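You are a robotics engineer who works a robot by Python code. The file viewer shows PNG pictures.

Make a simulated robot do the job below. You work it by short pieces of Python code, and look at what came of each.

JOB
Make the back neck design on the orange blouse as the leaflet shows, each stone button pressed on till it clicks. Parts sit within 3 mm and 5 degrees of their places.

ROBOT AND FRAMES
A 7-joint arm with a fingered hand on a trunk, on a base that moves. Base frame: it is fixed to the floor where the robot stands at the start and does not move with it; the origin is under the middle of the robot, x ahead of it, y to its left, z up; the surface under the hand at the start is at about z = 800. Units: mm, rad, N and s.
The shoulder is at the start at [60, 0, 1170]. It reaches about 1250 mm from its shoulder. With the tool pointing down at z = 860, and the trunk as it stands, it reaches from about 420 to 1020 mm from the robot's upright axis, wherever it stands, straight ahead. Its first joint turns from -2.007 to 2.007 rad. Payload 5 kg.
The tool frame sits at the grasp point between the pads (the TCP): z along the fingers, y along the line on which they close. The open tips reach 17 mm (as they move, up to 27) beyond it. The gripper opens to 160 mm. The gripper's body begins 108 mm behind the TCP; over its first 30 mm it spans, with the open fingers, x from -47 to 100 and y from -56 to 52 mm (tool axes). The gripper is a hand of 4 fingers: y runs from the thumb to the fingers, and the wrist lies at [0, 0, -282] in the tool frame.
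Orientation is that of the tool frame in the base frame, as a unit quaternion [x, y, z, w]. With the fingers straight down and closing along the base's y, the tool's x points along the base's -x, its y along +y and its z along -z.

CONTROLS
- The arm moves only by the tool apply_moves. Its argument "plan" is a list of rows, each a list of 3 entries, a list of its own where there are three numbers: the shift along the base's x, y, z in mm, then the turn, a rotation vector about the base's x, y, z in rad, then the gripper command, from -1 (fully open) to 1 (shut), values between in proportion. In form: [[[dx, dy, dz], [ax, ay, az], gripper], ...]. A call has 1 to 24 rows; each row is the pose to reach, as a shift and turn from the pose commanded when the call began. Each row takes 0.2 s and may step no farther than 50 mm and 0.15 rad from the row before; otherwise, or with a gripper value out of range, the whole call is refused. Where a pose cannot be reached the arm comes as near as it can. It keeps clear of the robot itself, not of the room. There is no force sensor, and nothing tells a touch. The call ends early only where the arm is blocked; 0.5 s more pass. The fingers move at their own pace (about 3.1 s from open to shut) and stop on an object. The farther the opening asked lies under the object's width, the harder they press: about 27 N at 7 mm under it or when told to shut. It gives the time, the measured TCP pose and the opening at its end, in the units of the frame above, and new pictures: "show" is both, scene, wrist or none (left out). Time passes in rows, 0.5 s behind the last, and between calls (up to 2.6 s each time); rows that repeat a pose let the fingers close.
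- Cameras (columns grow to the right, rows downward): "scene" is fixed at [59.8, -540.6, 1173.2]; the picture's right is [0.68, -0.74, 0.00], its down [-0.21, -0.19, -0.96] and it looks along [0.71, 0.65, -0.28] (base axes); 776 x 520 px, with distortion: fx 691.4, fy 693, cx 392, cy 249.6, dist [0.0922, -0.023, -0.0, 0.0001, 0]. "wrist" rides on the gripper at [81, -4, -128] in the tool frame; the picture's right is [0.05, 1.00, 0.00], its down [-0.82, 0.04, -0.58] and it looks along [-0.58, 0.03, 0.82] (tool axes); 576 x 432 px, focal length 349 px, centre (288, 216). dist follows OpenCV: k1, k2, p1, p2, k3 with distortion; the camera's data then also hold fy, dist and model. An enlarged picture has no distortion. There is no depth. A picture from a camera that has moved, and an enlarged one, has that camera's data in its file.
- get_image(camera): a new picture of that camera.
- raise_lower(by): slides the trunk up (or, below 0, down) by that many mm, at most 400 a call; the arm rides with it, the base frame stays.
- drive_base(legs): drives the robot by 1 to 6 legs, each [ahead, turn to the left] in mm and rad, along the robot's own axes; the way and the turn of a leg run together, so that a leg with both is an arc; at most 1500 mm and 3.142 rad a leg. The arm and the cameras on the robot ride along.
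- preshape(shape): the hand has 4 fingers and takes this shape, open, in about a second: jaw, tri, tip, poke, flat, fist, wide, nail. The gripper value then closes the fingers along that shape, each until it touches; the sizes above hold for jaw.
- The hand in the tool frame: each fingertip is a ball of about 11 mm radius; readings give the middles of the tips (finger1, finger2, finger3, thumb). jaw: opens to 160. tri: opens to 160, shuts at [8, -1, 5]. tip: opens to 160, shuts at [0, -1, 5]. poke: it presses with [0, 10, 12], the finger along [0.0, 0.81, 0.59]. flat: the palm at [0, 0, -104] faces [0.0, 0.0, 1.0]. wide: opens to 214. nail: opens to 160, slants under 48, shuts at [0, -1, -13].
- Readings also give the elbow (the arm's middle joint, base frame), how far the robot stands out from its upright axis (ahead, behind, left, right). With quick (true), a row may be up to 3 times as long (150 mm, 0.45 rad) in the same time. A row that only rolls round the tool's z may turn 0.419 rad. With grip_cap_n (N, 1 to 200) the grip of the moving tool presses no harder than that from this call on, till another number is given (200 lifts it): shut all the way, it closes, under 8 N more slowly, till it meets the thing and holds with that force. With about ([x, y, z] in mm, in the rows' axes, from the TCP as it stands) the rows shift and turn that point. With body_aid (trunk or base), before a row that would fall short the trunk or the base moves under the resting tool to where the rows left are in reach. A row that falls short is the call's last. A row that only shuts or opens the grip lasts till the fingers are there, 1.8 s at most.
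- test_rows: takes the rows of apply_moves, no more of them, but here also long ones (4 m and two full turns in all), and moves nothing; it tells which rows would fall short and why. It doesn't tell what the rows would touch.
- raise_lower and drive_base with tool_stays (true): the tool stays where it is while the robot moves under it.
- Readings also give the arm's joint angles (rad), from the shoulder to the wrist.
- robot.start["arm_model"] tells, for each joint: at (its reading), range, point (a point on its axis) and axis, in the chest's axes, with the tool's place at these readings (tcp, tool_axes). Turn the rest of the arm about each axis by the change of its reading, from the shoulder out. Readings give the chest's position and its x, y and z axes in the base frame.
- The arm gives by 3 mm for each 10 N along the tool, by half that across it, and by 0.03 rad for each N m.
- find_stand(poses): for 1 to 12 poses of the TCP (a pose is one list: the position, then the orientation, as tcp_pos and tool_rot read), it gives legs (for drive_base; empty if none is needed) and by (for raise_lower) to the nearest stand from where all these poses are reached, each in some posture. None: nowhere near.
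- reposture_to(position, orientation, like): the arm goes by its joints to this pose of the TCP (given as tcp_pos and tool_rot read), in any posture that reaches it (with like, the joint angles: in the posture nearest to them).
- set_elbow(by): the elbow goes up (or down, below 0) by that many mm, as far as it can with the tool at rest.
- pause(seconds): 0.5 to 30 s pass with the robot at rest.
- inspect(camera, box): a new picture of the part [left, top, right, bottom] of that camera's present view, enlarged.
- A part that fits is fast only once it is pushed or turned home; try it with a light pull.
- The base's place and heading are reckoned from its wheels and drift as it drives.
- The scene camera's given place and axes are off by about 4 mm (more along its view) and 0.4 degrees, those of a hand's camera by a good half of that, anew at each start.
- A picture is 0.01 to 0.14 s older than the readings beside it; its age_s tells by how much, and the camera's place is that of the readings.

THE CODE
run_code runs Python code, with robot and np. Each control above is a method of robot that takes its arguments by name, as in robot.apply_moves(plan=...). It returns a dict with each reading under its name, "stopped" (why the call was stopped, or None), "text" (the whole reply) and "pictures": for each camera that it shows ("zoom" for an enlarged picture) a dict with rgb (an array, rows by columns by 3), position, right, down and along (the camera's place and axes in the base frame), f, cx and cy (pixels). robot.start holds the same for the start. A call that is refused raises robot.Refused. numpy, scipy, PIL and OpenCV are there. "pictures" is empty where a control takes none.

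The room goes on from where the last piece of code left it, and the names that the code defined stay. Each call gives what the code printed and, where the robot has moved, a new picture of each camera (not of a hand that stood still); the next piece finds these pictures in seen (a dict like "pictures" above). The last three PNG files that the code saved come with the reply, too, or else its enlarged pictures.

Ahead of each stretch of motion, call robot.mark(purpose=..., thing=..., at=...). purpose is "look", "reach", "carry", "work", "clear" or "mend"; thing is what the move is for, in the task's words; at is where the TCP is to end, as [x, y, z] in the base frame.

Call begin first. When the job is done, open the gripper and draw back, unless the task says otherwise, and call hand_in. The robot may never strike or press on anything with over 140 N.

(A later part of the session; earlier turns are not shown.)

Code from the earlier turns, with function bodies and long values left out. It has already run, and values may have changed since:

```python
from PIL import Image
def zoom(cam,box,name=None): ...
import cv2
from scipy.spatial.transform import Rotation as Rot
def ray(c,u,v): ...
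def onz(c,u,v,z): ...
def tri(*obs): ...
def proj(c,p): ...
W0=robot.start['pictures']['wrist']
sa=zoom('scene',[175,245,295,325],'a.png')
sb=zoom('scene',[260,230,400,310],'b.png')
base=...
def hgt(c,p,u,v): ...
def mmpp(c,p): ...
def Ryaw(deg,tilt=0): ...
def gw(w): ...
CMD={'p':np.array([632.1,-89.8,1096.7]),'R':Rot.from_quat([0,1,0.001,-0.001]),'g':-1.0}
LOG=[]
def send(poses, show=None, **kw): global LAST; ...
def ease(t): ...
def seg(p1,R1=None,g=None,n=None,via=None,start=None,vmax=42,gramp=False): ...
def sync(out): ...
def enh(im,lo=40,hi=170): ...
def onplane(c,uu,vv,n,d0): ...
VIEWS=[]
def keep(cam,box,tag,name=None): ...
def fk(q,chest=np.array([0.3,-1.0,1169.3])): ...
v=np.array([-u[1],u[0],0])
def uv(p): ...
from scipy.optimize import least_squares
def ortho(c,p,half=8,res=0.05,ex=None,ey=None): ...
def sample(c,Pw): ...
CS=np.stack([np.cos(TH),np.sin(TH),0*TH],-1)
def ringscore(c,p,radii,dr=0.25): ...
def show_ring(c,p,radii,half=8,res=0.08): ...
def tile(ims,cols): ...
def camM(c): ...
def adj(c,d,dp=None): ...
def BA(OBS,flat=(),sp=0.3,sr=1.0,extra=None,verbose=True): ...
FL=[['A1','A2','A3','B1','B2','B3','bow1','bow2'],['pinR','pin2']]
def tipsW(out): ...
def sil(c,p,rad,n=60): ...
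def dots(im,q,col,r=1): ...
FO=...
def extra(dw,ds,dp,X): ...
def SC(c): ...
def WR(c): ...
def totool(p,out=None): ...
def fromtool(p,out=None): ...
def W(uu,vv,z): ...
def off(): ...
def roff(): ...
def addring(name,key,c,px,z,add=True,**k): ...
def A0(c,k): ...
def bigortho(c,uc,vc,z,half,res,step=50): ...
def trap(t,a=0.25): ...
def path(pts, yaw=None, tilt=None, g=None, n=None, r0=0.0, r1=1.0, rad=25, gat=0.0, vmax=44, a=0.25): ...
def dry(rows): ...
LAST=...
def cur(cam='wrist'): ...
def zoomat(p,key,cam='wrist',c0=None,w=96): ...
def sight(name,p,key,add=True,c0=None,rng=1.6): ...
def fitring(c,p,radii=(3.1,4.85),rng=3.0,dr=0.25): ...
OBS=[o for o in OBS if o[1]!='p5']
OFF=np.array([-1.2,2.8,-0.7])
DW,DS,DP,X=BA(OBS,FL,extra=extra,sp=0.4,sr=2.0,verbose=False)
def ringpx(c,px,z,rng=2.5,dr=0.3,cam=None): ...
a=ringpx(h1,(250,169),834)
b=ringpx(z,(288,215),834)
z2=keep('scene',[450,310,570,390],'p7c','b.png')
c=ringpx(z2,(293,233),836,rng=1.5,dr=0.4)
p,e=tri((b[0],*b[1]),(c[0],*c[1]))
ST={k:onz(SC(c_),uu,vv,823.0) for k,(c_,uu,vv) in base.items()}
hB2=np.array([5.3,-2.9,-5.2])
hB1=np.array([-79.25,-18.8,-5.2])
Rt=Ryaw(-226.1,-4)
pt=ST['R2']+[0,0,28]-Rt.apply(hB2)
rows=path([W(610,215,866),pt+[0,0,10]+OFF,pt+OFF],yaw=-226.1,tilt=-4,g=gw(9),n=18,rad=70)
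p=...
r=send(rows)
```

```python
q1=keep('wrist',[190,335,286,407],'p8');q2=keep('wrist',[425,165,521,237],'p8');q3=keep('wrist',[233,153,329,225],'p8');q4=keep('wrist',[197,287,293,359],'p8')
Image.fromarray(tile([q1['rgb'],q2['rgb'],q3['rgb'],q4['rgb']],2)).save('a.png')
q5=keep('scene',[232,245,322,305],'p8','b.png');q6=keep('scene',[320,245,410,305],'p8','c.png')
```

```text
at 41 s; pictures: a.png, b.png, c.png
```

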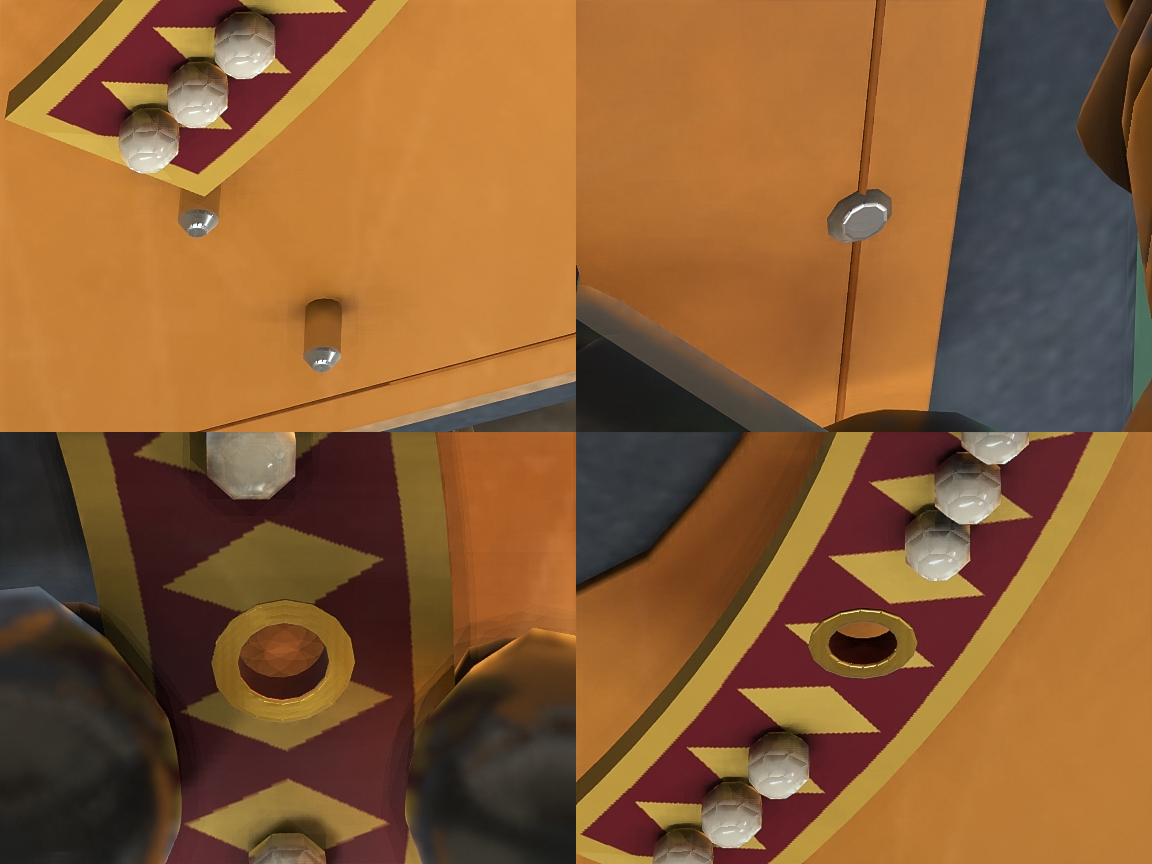

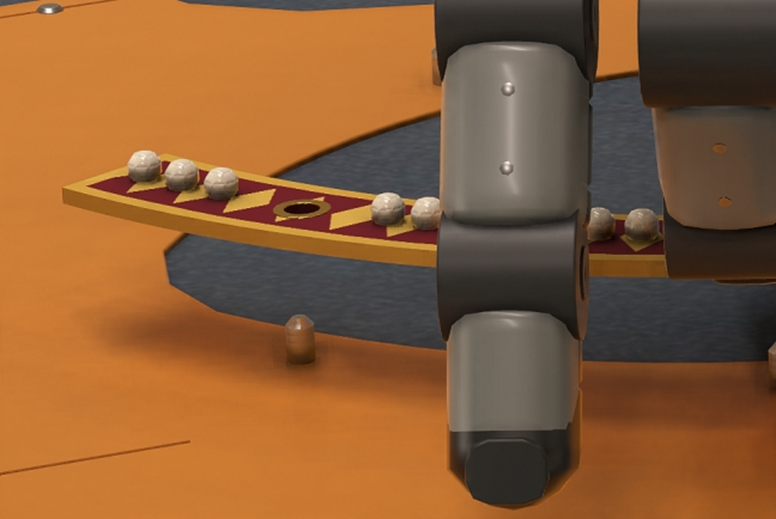

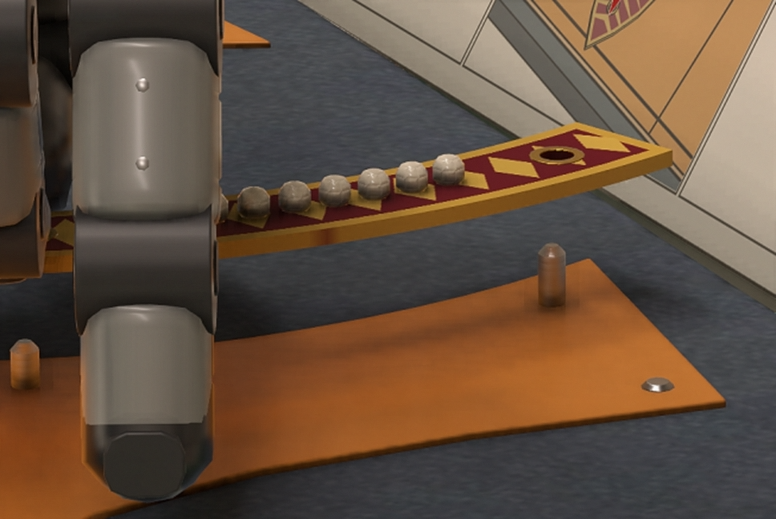

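```python
ims=[]
def ob(n_,k,c,q):OBS.append((n_,k,c,np.array(q,float)))
ob('t_leaf_lo','p8',q1,(321.5,366));ob('t_leaf_hi','p8',q1,(198,231));ob('pin2','p8',q2,(285,218))
for k,q in dict(leaf_lo=(101.3,235),leaf_hi=(258,213),L1=(481.5,118),L2=(700.5,34),R1=(592,239)).items():ob('t_'+k,'S',sa,q)
for k,q in dict(L3=(432,105.5),R2=(347,341),L2=(129.5,151),R1=(37.5,325.5)).items():ob('t_'+k,'S',sb,q)
ob('t_R1','S',q5,(299.5,316.5));ob('t_R2','S',q6,(25,341));ob('t_R3','S',q6,(551.5,245.5))
OBS=[(('t_R3',)+o[1:]) if o[0]=='R3tip' else o for o in OBS]
FL=[FL[0],['pinR','pin2'],['t_leaf_lo','t_leaf_hi','t_L1','t_L2','t_R1','t_R2'],['t_L3','t_R3']]
PAIRS=[('t_leaf_lo','t_leaf_hi','leaf1','leaf2'),('t_L1','t_L2','A1','A2'),('t_L2','t_L3','A2','A3'),('t_L1','t_L3','A1','A3'),('t_R1','t_R2','B1','B2'),('t_R2','t_R3','B2','B3'),('t_R1','t_R3','B1','B3'),('t_L3','t_R3','bow1','bow2')]
HELD=[]
def extra2(dw,ds,dp,X):
    r=extra(dw,ds,dp,X)
    for a,b,c,d in PAIRS: r.append((np.linalg.norm((X[a]-X[b])[:2])-np.linalg.norm((X[c]-X[d])[:2]))/0.2)
    for a,b,c,d in HELD: r.append((np.linalg.norm(X[a]-X[b])-np.linalg.norm(X[c]-X[d]))/0.1)
    r.append((X['t_R3'][2]-X['t_R2'][2]-2.7)/0.3)
    return r
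addring('h1','p8',q4,(287,211),851,rng=1);addring('h1','S',q5,(302,209),851,rng=1,dr=0.4);addring('h2','p8',q3,(283,229),852,rng=1);addring('h3','S',q6,(557,155),850,rng=1,dr=0.4)
Image.fromarray(tile(ims,4)).save('a.png')
HELD=[('h1','h2','B1','B2'),('h2','h3','B2','B3'),('h1','h3','B1','B3')]
def BA(OBS,flat=(),sp=0.4,sr=2.0,extra=None,verbose=True,init=None):
    names=sorted({o[0] for o in OBS});keys=sorted({o[1] for o in OBS if o[1]!='S'})
    X0=[]
    for n_ in names:
        ob_=[o for o in OBS if o[0]==n_]
        if init and n_ in init:X0.append(init[n_])
        else:X0.append(tri(*[(o[2],*o[3]) for o in ob_])[0] if len({o[1] for o in ob_})>1 else onz(SC(ob_[0][2]) if ob_[0][1]=='S' else WR(ob_[0][2]),*ob_[0][3],832))
    x0=np.r_[DW,DS,np.zeros(6*len(keys)),np.ravel(X0)]
    def un(x): return x[:6],x[6:12],dict(zip(keys,x[12:12+6*len(keys)].reshape(-1,6))),dict(zip(names,x[12+6*len(keys):].reshape(-1,3)))
    Ms=[camM(o[2]) for o in OBS]
    def res(x):
        dw,ds,dp,X=un(x);r=[]
        Rw=Rot.from_rotvec(dw[3:]/1000).as_matrix();Rs=Rot.from_rotvec(ds[3:]/1000).as_matrix();Rp={k:Rot.from_rotvec(dp[k][3:]/1000).as_matrix() for k in keys}
        for (n_,k,c,q),M in zip(OBS,Ms):
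            if k=='S':M2=M@Rs;pos=c['position']+M@ds[:3]
            else:M2=Rp[k]@M@Rw;pos=c['position']+M@dw[:3]+dp[k][:3]
            y=(X[n_]-pos)@M2;s=c['f']*(0.00025 if k=='S' else 0.0005)
            r+=[(c['cx']+c['f']*y[0]/y[2]-q[0])/s,(c['cy']+c['f']*y[1]/y[2]-q[1])/s]
        r+=list(dw/[2,2,2,3.5,3.5,3.5])+list(ds/[4,4,6,6,6,6])
        for k in keys:r+=list(dp[k]/[sp,sp,sp,sr,sr,sr])
        for grp in flat:
            zs=np.array([X[n_][2] for n_ in grp if n_ in X]);r+=list((zs-zs.mean())/0.15)
        if extra: r+=list(extra(dw,ds,dp,X))
        return np.array(r)
    o=least_squares(res,x0);dw,ds,dp,X=un(o.x)
    C=np.linalg.pinv(o.jac.T@o.jac);sdw,sds,_,sX=un(np.sqrt(np.diag(C)))
    print('cost',round(2*o.cost,1),'n',len(o.fun)-len(x0),'dw',dw,'ds',ds)
    for i,ob_ in enumerate(OBS):
        if np.abs(o.fun[2*i:2*i+2]).max()>2.2:print(' big res',ob_[0],ob_[1],o.fun[2*i:2*i+2])
    if verbose:
        for k in keys:print(k,dp[k])
        for n_ in names:print(n_,X[n_],uv(X[n_])[:2],'+-',sX[n_])
    return dw,ds,dp,X
DW,DS,DP,X=BA(OBS,FL,extra=extra2,init={**X,'h1':ST['R1']+[0,0,27],'h2':ST['R2']+[0,0,29],'h3':ST['R3']+[0,0,27]})
for i in '123':print(i,X['h'+i]-X['t_R'+i],totool(X['h'+i]))
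```

```text
h1 p8 [511.47 490.45 851.  ] 1.002 [286.67 211.73]
h1 S [509.48 487.05 851.  ] 1.014 [301.3 208.4]
h2 p8 [582.17 441.65 852.  ] 0.984 [283.24 229.56]
h3 S [681.84 442.7  850.  ] 1.006 [556.18 154.6 ]
cost 80.1 n 107 dw [-0.13  0.88 -0.65 -2.95  0.87  1.78] ds [-0.67  5.23 -6.86 -3.69  2.85  2.33]
p0 [-0.25 -0.18 -0.   -0.25  2.5   0.2 ]
p1 [ 0.27  0.68 -0.58  4.37 -0.22  0.38]
p2 [ 0.39 -0.01  0.42 -0.69 -1.39  0.09]
p3 [-0.45  0.39  0.13  0.01  0.03 -0.11]
p5 [-0.02 -0.47 -0.68 -1.58 -1.2  -0.59]
p6 [ 0.08 -0.58  0.44 -0.9   0.96  2.12]
p8 [ 0.17 -0.19  0.03  0.03 -0.88  1.52]
A1 [719.04 -58.01 814.85] [686.5  221.57] +- [0.27 0.25 0.39]
A2 [804.32 -70.29 814.9 ] [770.   242.86] +- [0.27 0.23 0.39]
A3 [ 877.72 -138.76  814.81] [864.01 207.69] +- [0.38 0.29 0.39]
B1 [ 686.7  -136.1   814.81] [686.51 137.05] +- [0.25 0.25 0.38]
B2 [ 755.69 -187.7   814.87] [770.   115.78] +- [0.26 0.24 0.38]
B3 [ 855.91 -191.35  814.85] [863.98 150.75] +- [0.37 0.33 0.39]
bow1 [ 624.06 -219.34  814.84] [660.49  36.17] +- [0.35 0.36 0.38]
bow2 [ 807.41 -295.43  814.84] [859.01  36.04] +- [0.41 0.38 0.39]
h1 [659.   258.36 849.61] [509.97 490.89] +- [0.53 0.6  0.5 ]
h2 [705.75 186.   849.14] [580.85 441.92] +- [0.48 0.49 0.84]
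h3 [798.45 147.75 850.31] [681.13 442.06] +- [0.64 0.64 0.53]
leaf1 [ 545.21 -189.46  814.88] [576.21  33.61] +- [0.45 0.45 0.39]
leaf2 [ 578.41 -203.15  814.86] [612.12  33.66] +- [0.43 0.41 0.39]
pin2 [615.32 127.78 823.65] [519.58 353.52] +- [0.45 0.42 0.44]
pinR [775.78 103.17 823.64] [677.25 392.2 ] +- [0.46 0.38 0.46]
t_L1 [695.65 351.83 830.74] [508.06 591.26] +- [0.86 0.98 0.55]
t_L2 [779.98 369.51 830.7 ] [579.2  639.86] +- [0.88 0.88 0.55]
t_L3 [872.39 330.24 833.43] [679.6  638.95] +- [0.82 0.7  0.54]
t_R1 [656.29 256.99 830.73] [507.98 488.58] +- [0.76 0.8  0.55]
t_R2 [703.48 184.91 830.76] [579.17 440.05] +- [0.67 0.7  0.52]
t_R3 [796.24 146.94 833.48] [679.4  440.46] +- [0.56 0.49 0.51]
t_leaf_hi [615.24 329.99 830.76] [442.13 540.31] +- [0.66 0.79 0.53]
t_leaf_lo [582.17 343.95 830.68] [406.23 540.56] +- [0.7  0.82 0.54]
1 [ 2.72  1.38 18.88] [-78.83 -19.81  -4.09]
2 [ 2.27  1.09 18.38] [ 5.76 -3.54 -2.48]
3 [ 2.21  0.81 16.83] [ 97.53 -43.8   -6.33]
at 41 s; pictures: a.png
```

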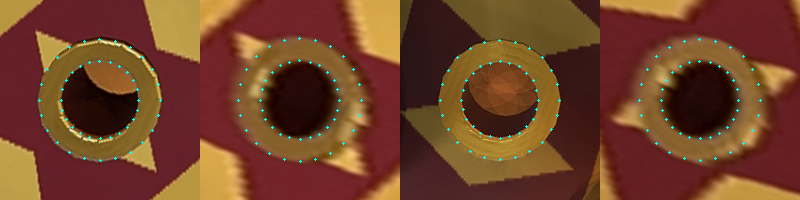

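```python
def retarget(h,target,yaw,tilt):
    # commanded TCP that puts tool point h on target, keeping the present command-to-reading offset
    Rn=Ryaw(yaw,tilt);Rm=Rn*CMD['R'].inv()*Rot.from_quat(LAST['tool_rot'])
    return np.array(target)-Rm.apply(h)+off()
h2t=totool(X['h2'])
p=retarget(h2t,X['t_R2']+[0,0,6.5],-225.9,-6.5)+[0,0,0.5]
robot.mark(purpose='carry',thing='right neck band',at=list(p-off()))
r=send(path([p],yaw=-225.9,tilt=-6.5,n=4,a=0.45))
print(fromtool(h2t)-X['t_R2'],r['fingertips'])
q3=keep('wrist',[233,153,329,225],'p9');q4=keep('wrist',[197,287,293,359],'p9');q1=keep('wrist',[195,350,291,422],'p9');q2=keep('wrist',[440,170,536,242],'p9')
Image.fromarray(tile([q1['rgb'],q2['rgb'],q3['rgb'],q4['rgb']],2)).save('a.png')
q5=keep('scene',[232,255,322,315],'p9','b.png');q6=keep('scene',[310,250,410,317],'p9','c.png')
```

```text
t 42.5 tcp [696.0, 187.4, 834.4] err [ 1.15 -1.2   0.3 ] roterr(mrad) [-0.51 -2.15  0.38] w 13.7 tips [-0.4, 17.0, -9.9] [-0.3, -21.3, -14.0]
[-0.75  0.99  5.72] [[29.7, 98.1, 3.2], [-0.4, 17.0, -9.9], [-30.2, 99.0, 2.6], [-0.3, -21.3, -14.0]]
at 43 s; pictures: scene, wrist, a.png, b.png, c.png
```

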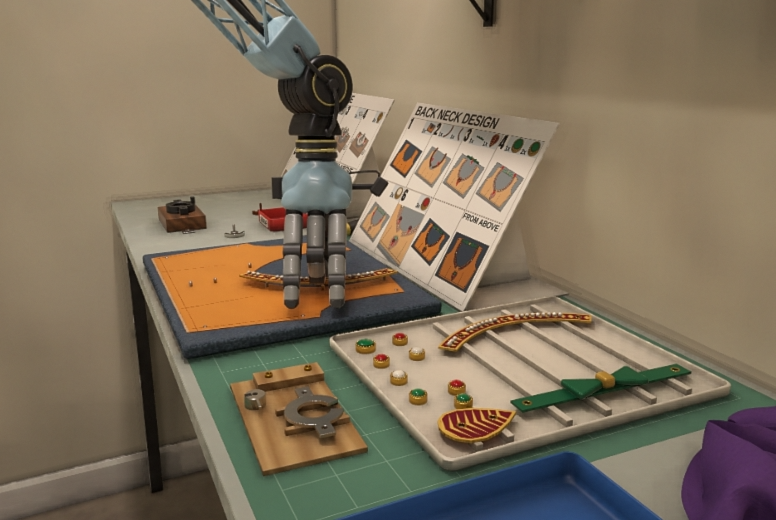

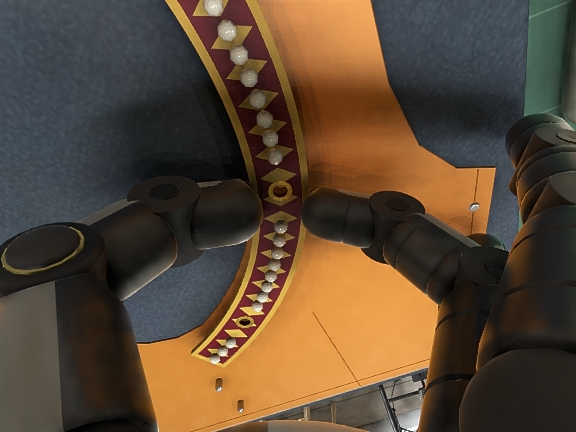

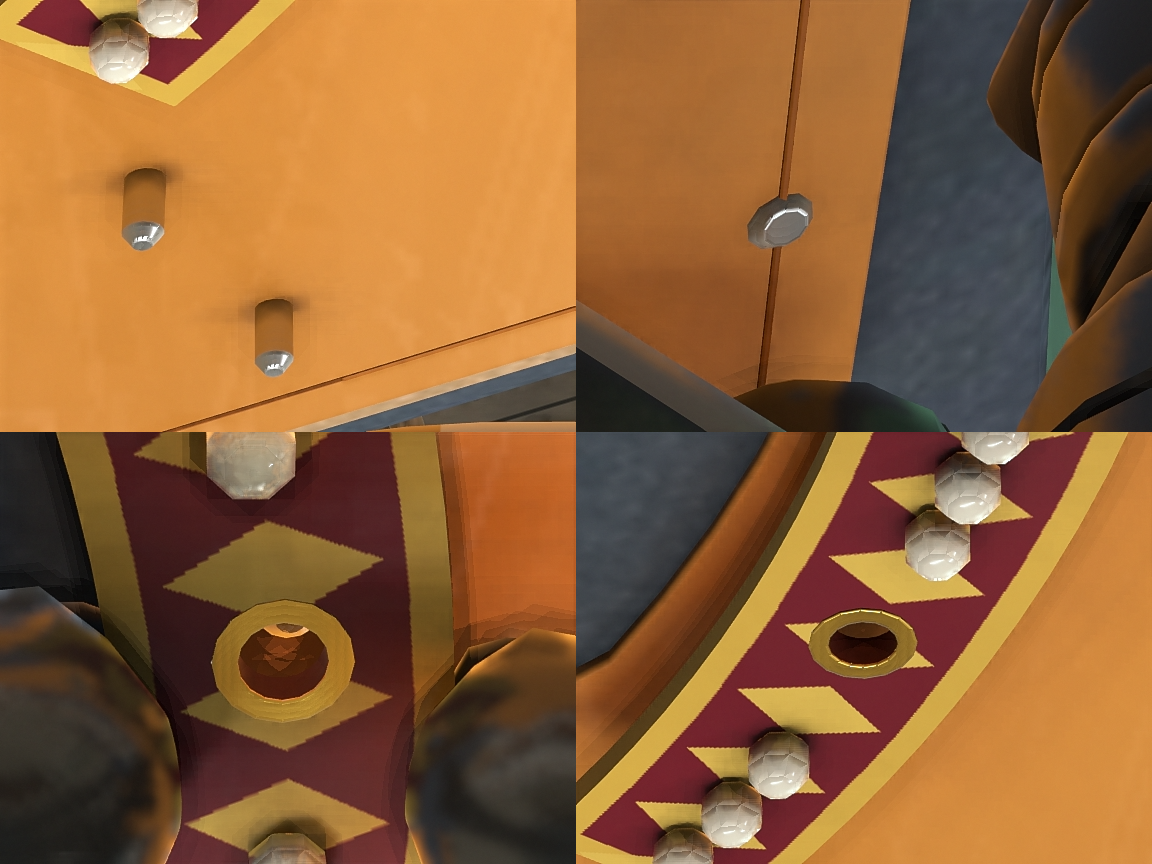

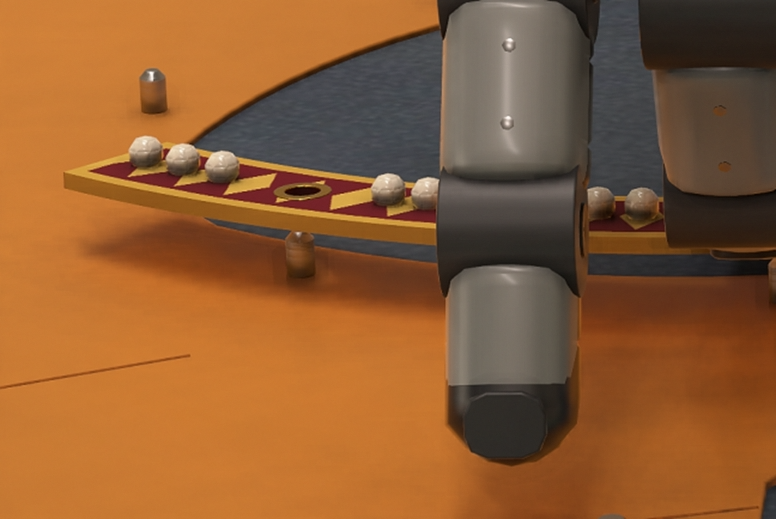

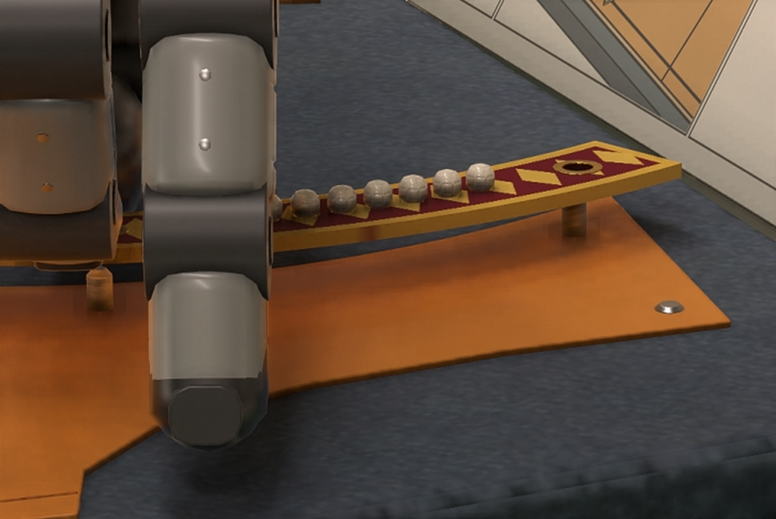

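```python
ims=[]
ob('t_leaf_lo','p9',q1,(273.5,370));ob('t_leaf_hi','p9',q1,(142,244));ob('pin2','p9',q2,(207,223))
addring('k1','p9',q4,(287,211),837,rng=1);addring('k1','S',q5,(302,190),837,rng=1,dr=0.4);addring('k2','p9',q3,(283,229),837,rng=1);addring('k3','S',q6,(578,167),837,rng=1,dr=0.4)
HELD+=[('k1','k2','B1','B2'),('k2','k3','B2','B3'),('k1','k3','B1','B3')]
DW,DS,DP,X=BA(OBS,FL,extra=extra2,init={**X,'k1':ST['R1']+[0,0,14],'k2':ST['R2']+[0,0,14],'k3':ST['R3']+[0,0,14]},verbose=False)
for i in '123':print(i,X['k'+i]-X['t_R'+i],totool(X['k'+i]))
print(DP['p9'])
cc=adj(q3,DW,DP['p9']);im=q3['rgb'].copy()
dots(im,proj(cc,X['t_R2']+CS[::3]*1.25),(0,255,0));dots(im,proj(cc,X['t_R2']+[0,0,-1.5]+CS[::3]*2.5),(0,255,255));dots(im,proj(cc,X['k2']+[0,0,-3.3]+CS[::3]*3.1),(255,0,255))
Image.fromarray(np.hstack([cv2.resize(i_[130:330,180:390],None,fx=2.5,fy=2.5,interpolation=cv2.INTER_CUBIC) for i_ in (im,q3['rgb'])])).save('a.png')
```

```text
k1 p9 [508.94 490.92 837.  ] 1.01 [286.75 211.74]
k1 S [509.7  492.21 837.  ] 0.99 [302.01 190.31]
k2 p9 [579.73 442.42 837.  ] 1.01 [283.09 229.56]
k3 S [680.02 440.17 837.  ] 0.968 [577.42 166.74]
cost 91.9 n 115 dw [-0.05  0.92 -0.81 -2.87  0.85  2.34] ds [-1.29  5.19 -7.45 -3.76  3.39  2.23]
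1 [1.56 0.65 7.04] [-77.2  -21.37  -5.75]
2 [1.42 0.57 7.68] [ 7.44 -4.96 -4.41]
3 [1.42 0.49 3.06] [ 99.44 -45.17  -6.84]
[ 0.09 -0.57  0.53 -1.9   1.87 -0.57]
at 43 s; pictures: a.png
```

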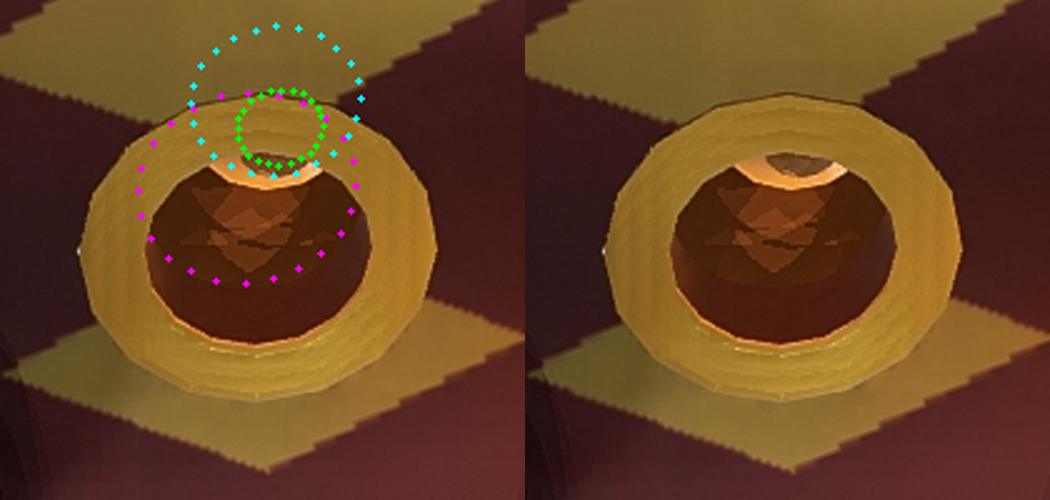

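```python
p=CMD['p']+[-1.2,-0.35,-8.0]
robot.mark(purpose='carry',thing='right neck band',at=list(p-off()))
r=send([(CMD['p']+[-1.0,-0.3,-1.0],CMD['R'],CMD['g']),(CMD['p']+[-1.2,-0.35,-3.0],CMD['R'],CMD['g']),(CMD['p']+[-1.2,-0.35,-6],CMD['R'],CMD['g']),(p,CMD['R'],CMD['g'])])
print(r['fingertips'])
q3=keep('wrist',[233,153,329,225],'p10');q4=keep('wrist',[197,287,293,359],'p10')
Image.fromarray(tile([q3['rgb'],q4['rgb']],2)).save('a.png')
q5=keep('scene',[232,255,322,315],'p10','b.png');q6=keep('scene',[310,250,410,317],'p10','c.png')
```

```text
t 43.9 tcp [695.1, 185.2, 826.1] err [ 1.45 -3.05  0.  ] roterr(mrad) [-0.51 -2.15  0.38] w 13.7 tips [-0.4, 17.0, -9.9] [-0.3, -21.3, -14.0]
[[29.7, 98.1, 3.2], [-0.4, 17.0, -9.9], [-30.2, 99.0, 2.6], [-0.3, -21.3, -14.0]]
at 44 s; pictures: scene, wrist, a.png, b.png, c.png
```

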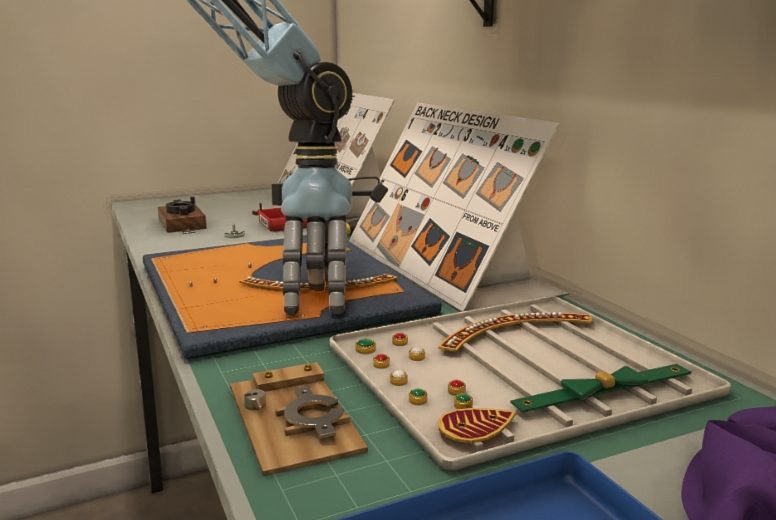

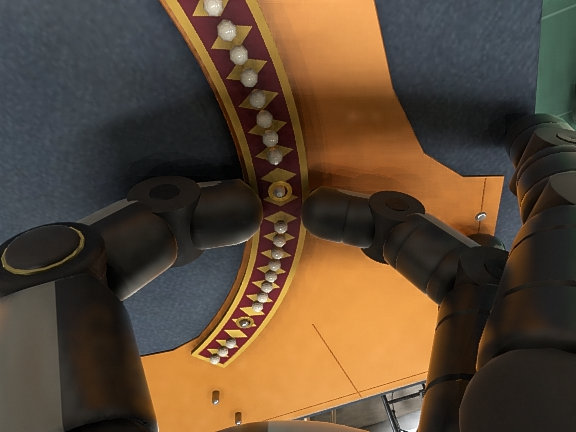

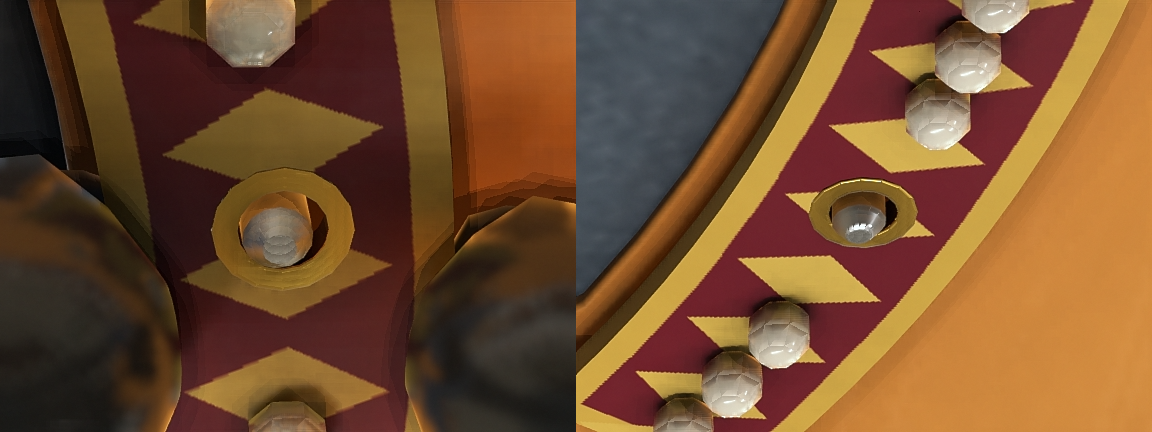

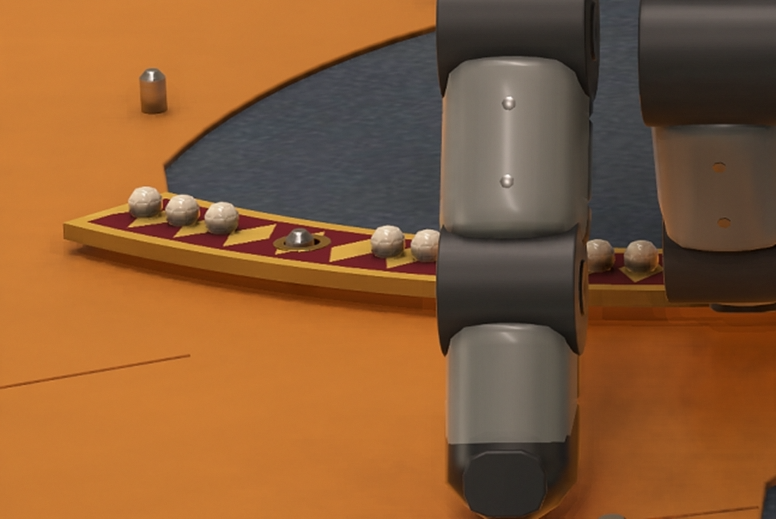

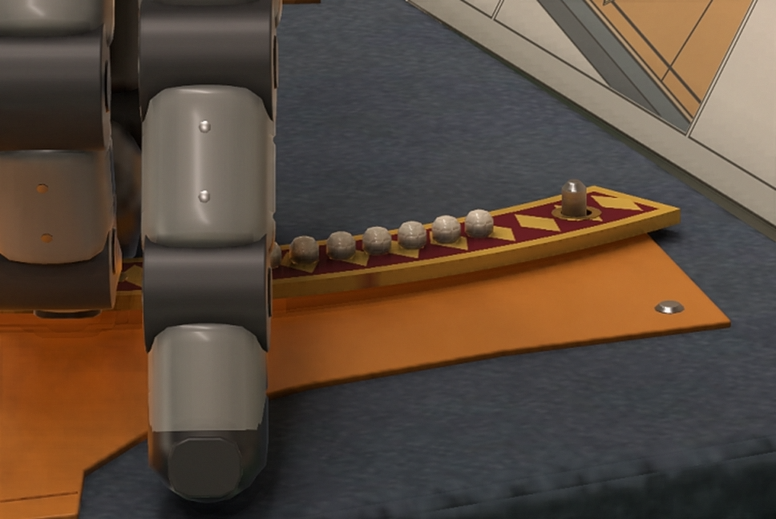

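```python
robot.mark(purpose='clear',thing='right neck band',at=list(np.array(LAST['tcp_pos'])+[0,0,15]))
r=send([(CMD['p'],CMD['R'],gw(35))]+[(CMD['p']+[0,0,dz],CMD['R'],gw(35)) for dz in (4,14)])
print(r['fingertips'])
q5=keep('scene',[232,245,412,320],'p11','b.png')
q3=keep('wrist',[190,140,380,370],'p11','a.png')
```

```text
t 46.2 tcp [695.2, 185.4, 841.6] err [ 1.55 -2.85  1.5 ] roterr(mrad) [ 1.33 -2.93  0.33] w 35.0 tips [0.1, 27.6, -10.9] [0.3, -31.2, -13.6]
[[30.1, 124.8, -14.8], [0.1, 27.6, -10.9], [-29.9, 121.9, -12.0], [0.3, -31.2, -13.6]]
at 46 s; pictures: scene, wrist, b.png, a.png
```

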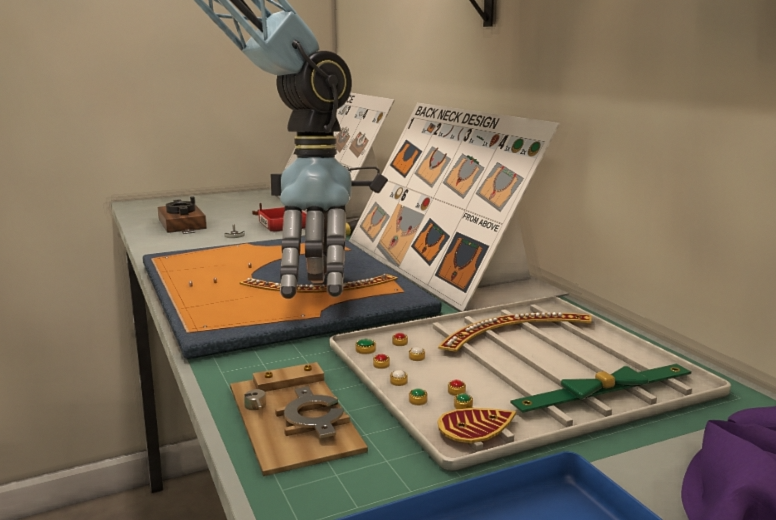

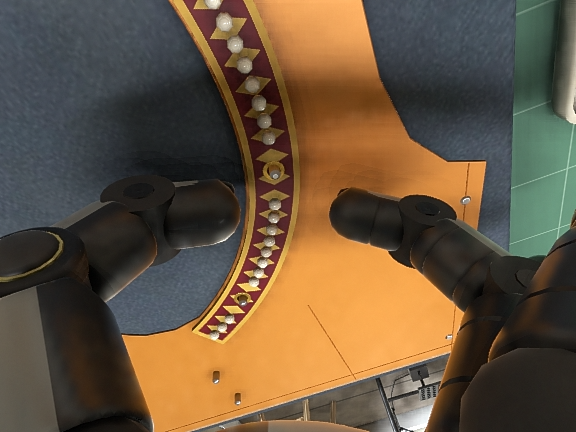

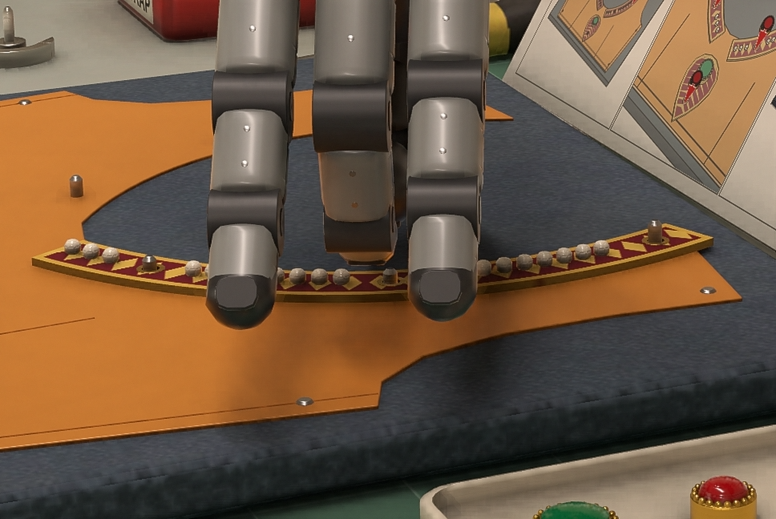

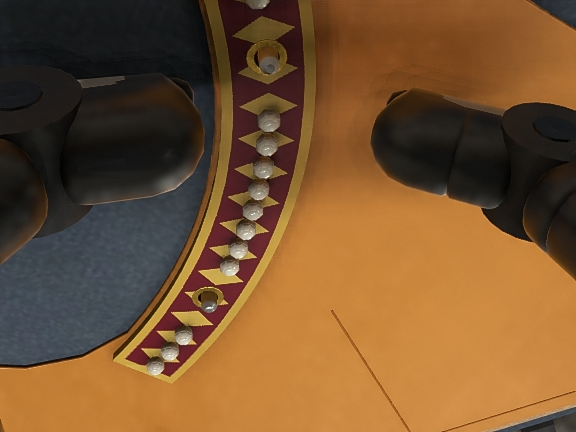

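```python
c0=cur()
def tipview(n_,key,c0=None,w=64):
    z=zoomat(X[n_],key,c0=c0,w=w)
    if z is None:return None
    q=proj(WR(z),X[n_]);im=z['rgb'].copy();x0,y0=int(round(q[0]))-100,int(round(q[1]))-100
    pad=cv2.copyMakeBorder(im,100,100,100,100,cv2.BORDER_CONSTANT)[y0+100:y0+300,x0+100:x0+300]
    z['crop']=(x0,y0);return z,cv2.resize(pad,None,fx=2,fy=2,interpolation=cv2.INTER_CUBIC)
TV={n_:tipview(n_,'p11',c0) for n_ in ['t_R2','t_R1','t_leaf_hi','t_leaf_lo','pin2']}
Image.fromarray(tile([t[1] for t in TV.values()],3)).save('a.png')
print({k:(t[0]['f'],t[0]['crop']) for k,t in TV.items()})
tgt=W(747,242.1,836)
rows=path([W(640,270,862),tgt+OFF+[0,0,14],tgt+OFF],yaw=-195.8,tilt=-2,n=14,rad=50)
for p,R,g in rows:print(uv(p),end=' ')
robot.mark(purpose='reach',thing='left neck band',at=list(tgt))
r=send(rows)
print(uv(r['tcp_pos']),r['fingertips'])
h2=keep('scene',[440,230,600,345],'p12','b.png')
```

```text
{'t_R2': (3138.0, (194, 120)), 't_R1': (3138.0, (189, 120)), 't_leaf_hi': (3138.0, (191, 117)), 't_leaf_lo': (3138.0, (189, 123)), 'pin2': (3138.0, (194, 119))}
[570.36 435.69 840.57] [575.   424.65 842.  ] [582.73 406.25 844.38] [593.17 381.41 847.59] [604.   355.66 850.92] [614.82 329.9  854.25] [626.35 304.45 857.4 ] [643.57 282.4  858.9 ] [666.6  266.44 858.18] [692.91 256.99 855.59] [719.02 250.57 851.92] [738.01 245.9  847.39] [744.82 244.23 839.32] [744.82 244.23 835.3 ] t 49.5 tcp [783.3, -61.5, 835.6] err [ 1.71 -2.11  0.3 ] roterr(mrad) [ 3.52  6.76 -1.37] w 35.3 tips [0.1, 27.6, -10.9] [0.3, -31.2, -13.6]
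[747.21 242.94 835.6 ] [[30.1, 124.8, -14.8], [0.1, 27.6, -10.9], [-29.9, 121.9, -12.0], [0.3, -31.2, -13.6]]
at 49 s; pictures: scene, wrist, a.png, b.png
```

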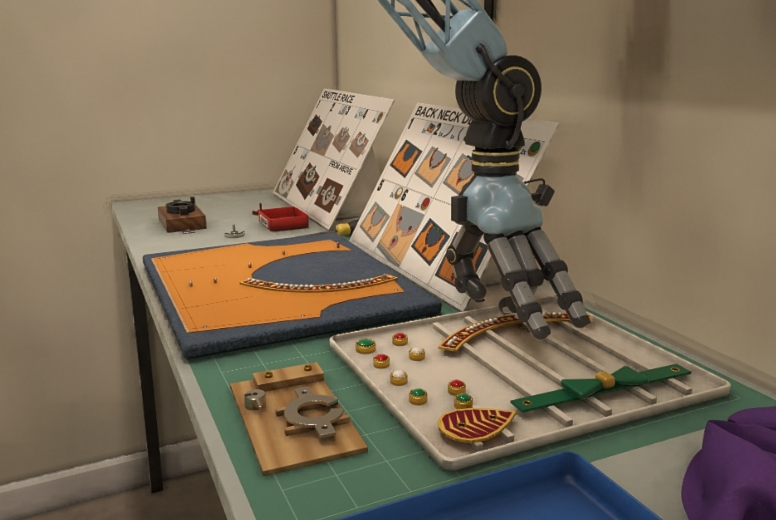

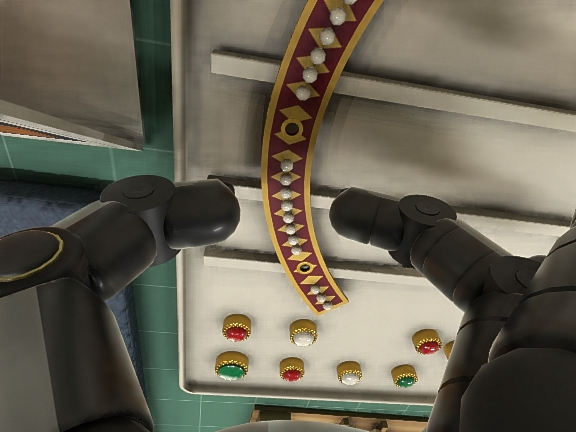

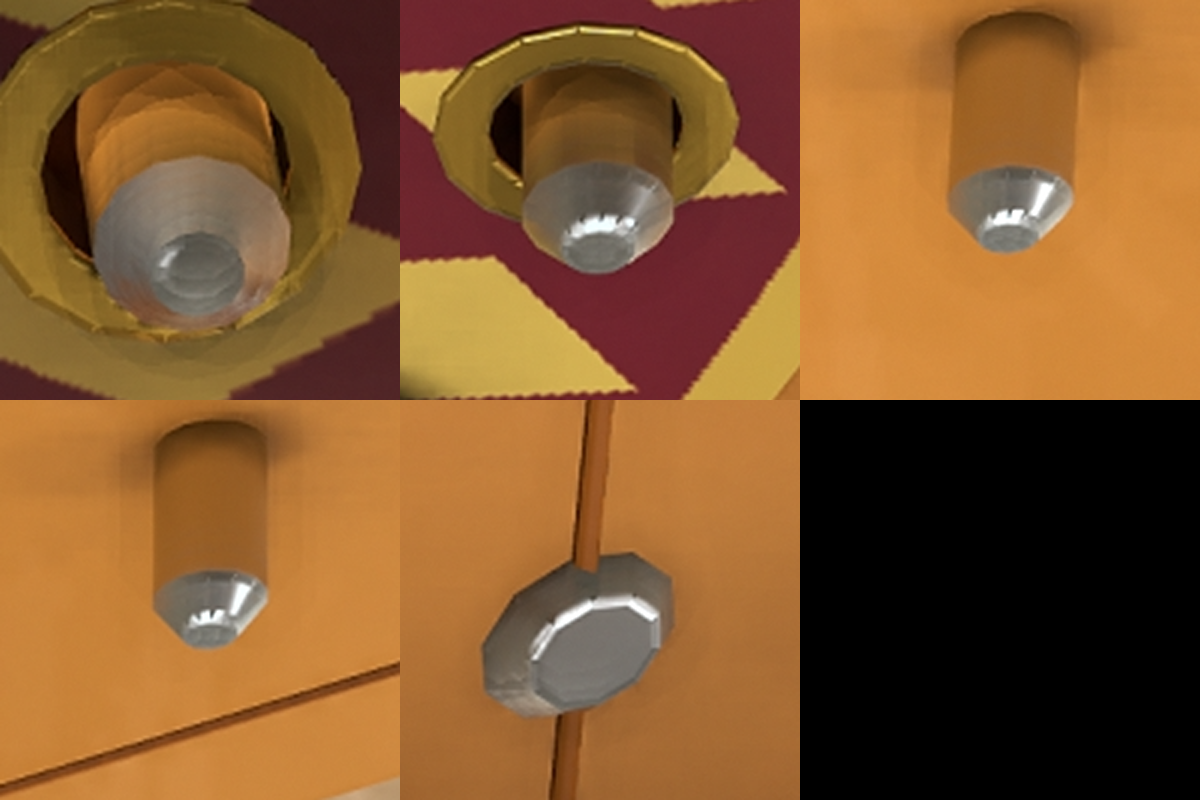

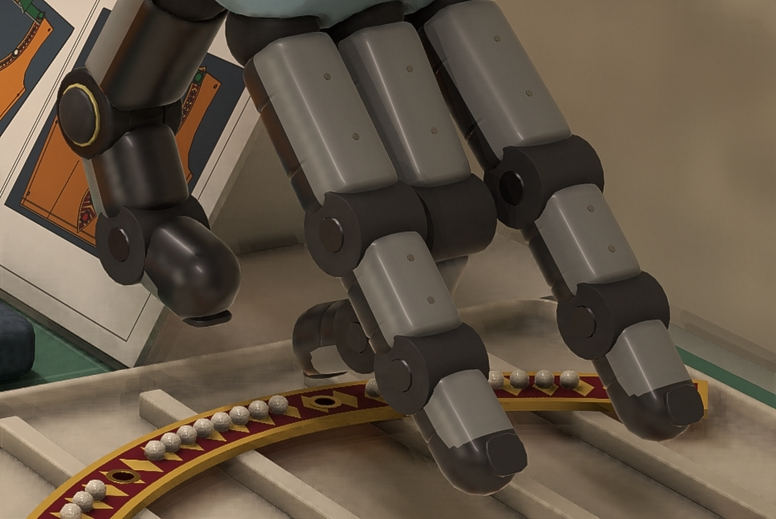

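```python
for n_,(i,j,px) in dict(t_R2=(0,0,(202,272)),t_R1=(1,0,(598,245)),t_leaf_hi=(2,0,(1009,238)),t_leaf_lo=(0,1,(209,634)),pin2=(1,1,(597,653))).items():
    z=TV[n_][0];ob(n_,'p11',z,(z['crop'][0]+(px[0]-400*i-0.5)/2,z['crop'][1]+(px[1]-400*j-0.5)/2))
TC=camM(W0).T@(np.array(robot.start['tcp_pos'])-W0['position']);print(TC)
def adj(c,d,dp=None):
    M=camM(c);M2=M@Rot.from_rotvec(d[3:6]/1000).as_matrix();pos=c['position']+M@d[:3]
    if dp is not None:
        t=c['position']+M@TC;Rn=Rot.from_rotvec(dp[3:6]/1000).as_matrix();M2=Rn@M2;pos=t+Rn@(pos-t)+dp[:3]
    o=dict(c);o.update(position=pos,right=M2[:,0],down=M2[:,1],along=M2[:,2]);return o
def BA(OBS,flat=(),sp=0.55,sr=2.8,extra=None,verbose=True,init=None):
    names=sorted({o[0] for o in OBS});keys=sorted({o[1] for o in OBS if o[1]!='S'})
    X0=[]
    for n_ in names:
        ob_=[o for o in OBS if o[0]==n_]
        if init and n_ in init:X0.append(init[n_])
        else:X0.append(tri(*[(o[2],*o[3]) for o in ob_])[0] if len({o[1] for o in ob_})>1 else onz(SC(ob_[0][2]) if ob_[0][1]=='S' else WR(ob_[0][2]),*ob_[0][3],832))
    x0=np.r_[DW,DS,np.zeros(6*len(keys)),np.ravel(X0)];nk=len(keys)
    def un(x): return x[:6],x[6:12],dict(zip(keys,x[12:12+6*nk].reshape(-1,6))),dict(zip(names,x[12+6*nk:].reshape(-1,3)))
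    Ms=np.array([camM(o[2]) for o in OBS]);Ps=np.array([o[2]['position'] for o in OBS]);isS=np.array([o[1]=='S' for o in OBS])
    ki=np.array([nk if o[1]=='S' else keys.index(o[1]) for o in OBS]);ni=np.array([names.index(o[0]) for o in OBS])
    Q=np.array([(np.array(o[3])-[o[2]['cx'],o[2]['cy']])/o[2]['f'] for o in OBS]);sg=np.where(isS,0.00025,0.0005)[:,None];Ts=Ps+Ms@TC
    def res(x):
        dw,ds,dp,X=un(x)
        D=np.vstack([x[12:12+6*nk].reshape(-1,6),np.zeros(6)]);Rp=Rot.from_rotvec(D[:,3:]/1000).as_matrix()[ki]
        Rc=np.where(isS[:,None,None],Rot.from_rotvec(ds[3:]/1000).as_matrix(),Rot.from_rotvec(dw[3:]/1000).as_matrix());dc=np.where(isS[:,None],ds[:3],dw[:3])
        M2=Rp@Ms@Rc;pos=Ts+np.einsum('nij,nj->ni',Rp,Ps+np.einsum('nij,nj->ni',Ms,dc)-Ts)+D[ki,:3]
        y=np.einsum('ni,nij->nj',x[12+6*nk:].reshape(-1,3)[ni]-pos,M2)
        r=list(((y[:,:2]/y[:,2:]-Q)/sg).ravel())
        r+=list(dw/[2,2,2,3.5,3.5,3.5])+list(ds/[4,4,6,6,6,6])+list((D[:nk]/[sp,sp,sp,sr,sr,sr]).ravel())
        for grp in flat:
            zs=np.array([X[n_][2] for n_ in grp if n_ in X]);r+=list((zs-zs.mean())/0.1)
        if extra: r+=list(extra(dw,ds,dp,X))
        return np.array(r)
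    o=least_squares(res,x0);dw,ds,dp,X=un(o.x)
    C=np.linalg.pinv(o.jac.T@o.jac);sdw,sds,_,sX=un(np.sqrt(np.diag(C)))
    print('cost',round(2*o.cost,1),'n',len(o.fun)-len(x0),'dw',dw,'ds',ds)
    for i,ob_ in enumerate(OBS):
        if np.abs(o.fun[2*i:2*i+2]).max()>2.2:print(' big res',ob_[0],ob_[1],o.fun[2*i:2*i+2])
    if verbose:
        for k in keys:print(k,dp[k])
        for n_ in names:print(n_,X[n_],uv(X[n_])[:2],'+-',sX[n_])
    return dw,ds,dp,X
def extra(dw,ds,dp,X):
    r=[]
    for c,p,q in FO:
        cc=adj(c,dw if c['cam']=='wrist' else ds)
        r+=list((proj(cc,p)-q)*mmpp(cc,p)/1.2)
    return r
DW,DS,DP,X=BA(OBS,FL,extra=extra2,init=X)
ims=[];c0=cur()
pa=[sight(n_,X[n_],'p12',add=False,c0=c0,rng=3) for n_ in ('A1','A2')]
print([totool(p) for p in pa]);Image.fromarray(tile(ims,2)).save('a.png')
b12a=keep('wrist',[205,305,335,402],'p12');b12b=keep('wrist',[325,315,455,412],'p12')
```

```text
[ -2.39  -8.64 149.52]
cost 64.6 n 125 dw [ 0.32  0.91 -0.98 -2.02  1.59  0.89] ds [-0.01  5.25 -8.13 -3.71  1.64  1.95]
p0 [-0.43 -0.5   0.   -0.79  2.03  0.2 ]
p1 [ 0.37  1.11 -0.55  3.36 -1.01  0.3 ]
p11 [ 0.8  -0.59 -0.31 -0.06 -0.81 -0.92]
p2 [ 0.65 -0.27  0.61 -0.93 -0.09 -0.17]
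p3 [-0.54  0.26  0.02 -0.91 -0.91 -0.64]
p5 [-0.15 -0.3  -0.87 -0.37 -0.28 -1.17]
p6 [ 0.15 -0.36  0.55  0.86  0.58  1.32]
p8 [-0.12  0.79 -0.25  1.37 -1.3   2.55]
p9 [-0.49 -0.41  0.76 -1.41  1.93 -1.17]
A1 [718.93 -57.77 814.65] [686.32 221.75] +- [0.27 0.24 0.63]
A2 [804.39 -69.91 814.66] [769.91 243.24] +- [0.28 0.24 0.63]
A3 [ 877.93 -138.43  814.63] [864.07 208.07] +- [0.4  0.32 0.63]
B1 [ 686.64 -136.03  814.64] [686.42 137.09] +- [0.27 0.26 0.63]
B2 [ 755.79 -187.69  814.66] [770.09 115.83] +- [0.29 0.29 0.63]
B3 [ 856.19 -191.15  814.64] [864.17 151.05] +- [0.38 0.37 0.63]
bow1 [ 624.03 -219.47  814.64] [660.52  36.04] +- [0.37 0.36 0.63]
bow2 [ 807.68 -295.43  814.65] [859.25  36.14] +- [0.43 0.44 0.63]
h1 [658.28 258.84 849.54] [509.12 491.05] +- [0.48 0.5  0.68]
h2 [705.31 186.46 849.24] [580.27 442.18] +- [0.47 0.45 0.89]
h3 [798.33 148.52 850.1 ] [680.72 442.72] +- [0.64 0.66 0.73]
k1 [657.14 258.11 837.63] [508.34 489.94] +- [0.47 0.5  0.68]
k2 [704.35 185.86 838.17] [579.61 441.25] +- [0.47 0.44 0.88]
k3 [797.39 148.03 836.39] [680.04 441.91] +- [0.63 0.66 0.73]
leaf1 [ 545.06 -189.59  814.66] [576.12  33.43] +- [0.46 0.43 0.63]
leaf2 [ 578.29 -203.28  814.64] [612.06  33.5 ] +- [0.44 0.4  0.63]
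pin2 [614.86 128.12 823.42] [519.03 353.67] +- [0.4  0.33 0.65]
pinR [775.53 103.65 823.43] [676.83 392.55] +- [0.39 0.34 0.65]
t_L1 [694.86 352.46 830.59] [507.09 591.54] +- [0.71 0.86 0.68]
t_L2 [779.29 370.3  830.57] [578.26 640.33] +- [0.73 0.78 0.68]
t_L3 [871.86 331.05 833.31] [678.8  639.49] +- [0.7  0.64 0.68]
t_R1 [655.78 257.7  830.55] [507.24 489.04] +- [0.46 0.47 0.67]
t_R2 [702.97 185.46 830.61] [578.49 440.36] +- [0.39 0.4  0.67]
t_R3 [795.9  147.43 833.34] [678.89 440.79] +- [0.44 0.44 0.67]
t_leaf_hi [614.3  330.53 830.64] [441.06 540.45] +- [0.56 0.6  0.68]
t_leaf_lo [581.15 344.3  830.56] [405.16 540.49] +- [0.6  0.63 0.68]
A1 p12 [685.89 221.57 814.65] 1.013 [292.94 222.83]
A2 p12 [769.7  244.13 814.66] 1.016 [281.52 222.79]
[array([-63.21,  13.43,  21.89]), array([22.63,  0.71, 20.81])]
at 49 s; pictures: a.png
```

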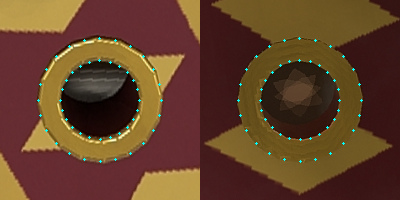

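```python
p=CMD['p'].copy();p[2]=808.7;p+=-0.8*v
robot.mark(purpose='reach',thing='left neck band',at=list(p-off()))
r=send(path([p],yaw=-194.7,n=5,a=0.45))
print(uv(r['tcp_pos']),r['fingertips'])
h2=keep('scene',[440,260,600,365],'p13','b.png')
```

```text
t 50.7 tcp [783.1, -61.1, 809.2] err [ 1.82 -0.97  0.5 ] roterr(mrad) [ 1.55  7.36 -2.46] w 35.3 tips [0.1, 27.6, -10.9] [0.3, -31.2, -13.6]
[746.87 243.23 809.2 ] [[30.1, 124.8, -14.8], [0.1, 27.6, -10.9], [-29.9, 121.9, -12.0], [0.3, -31.2, -13.6]]
at 51 s; pictures: scene, wrist, b.png
```

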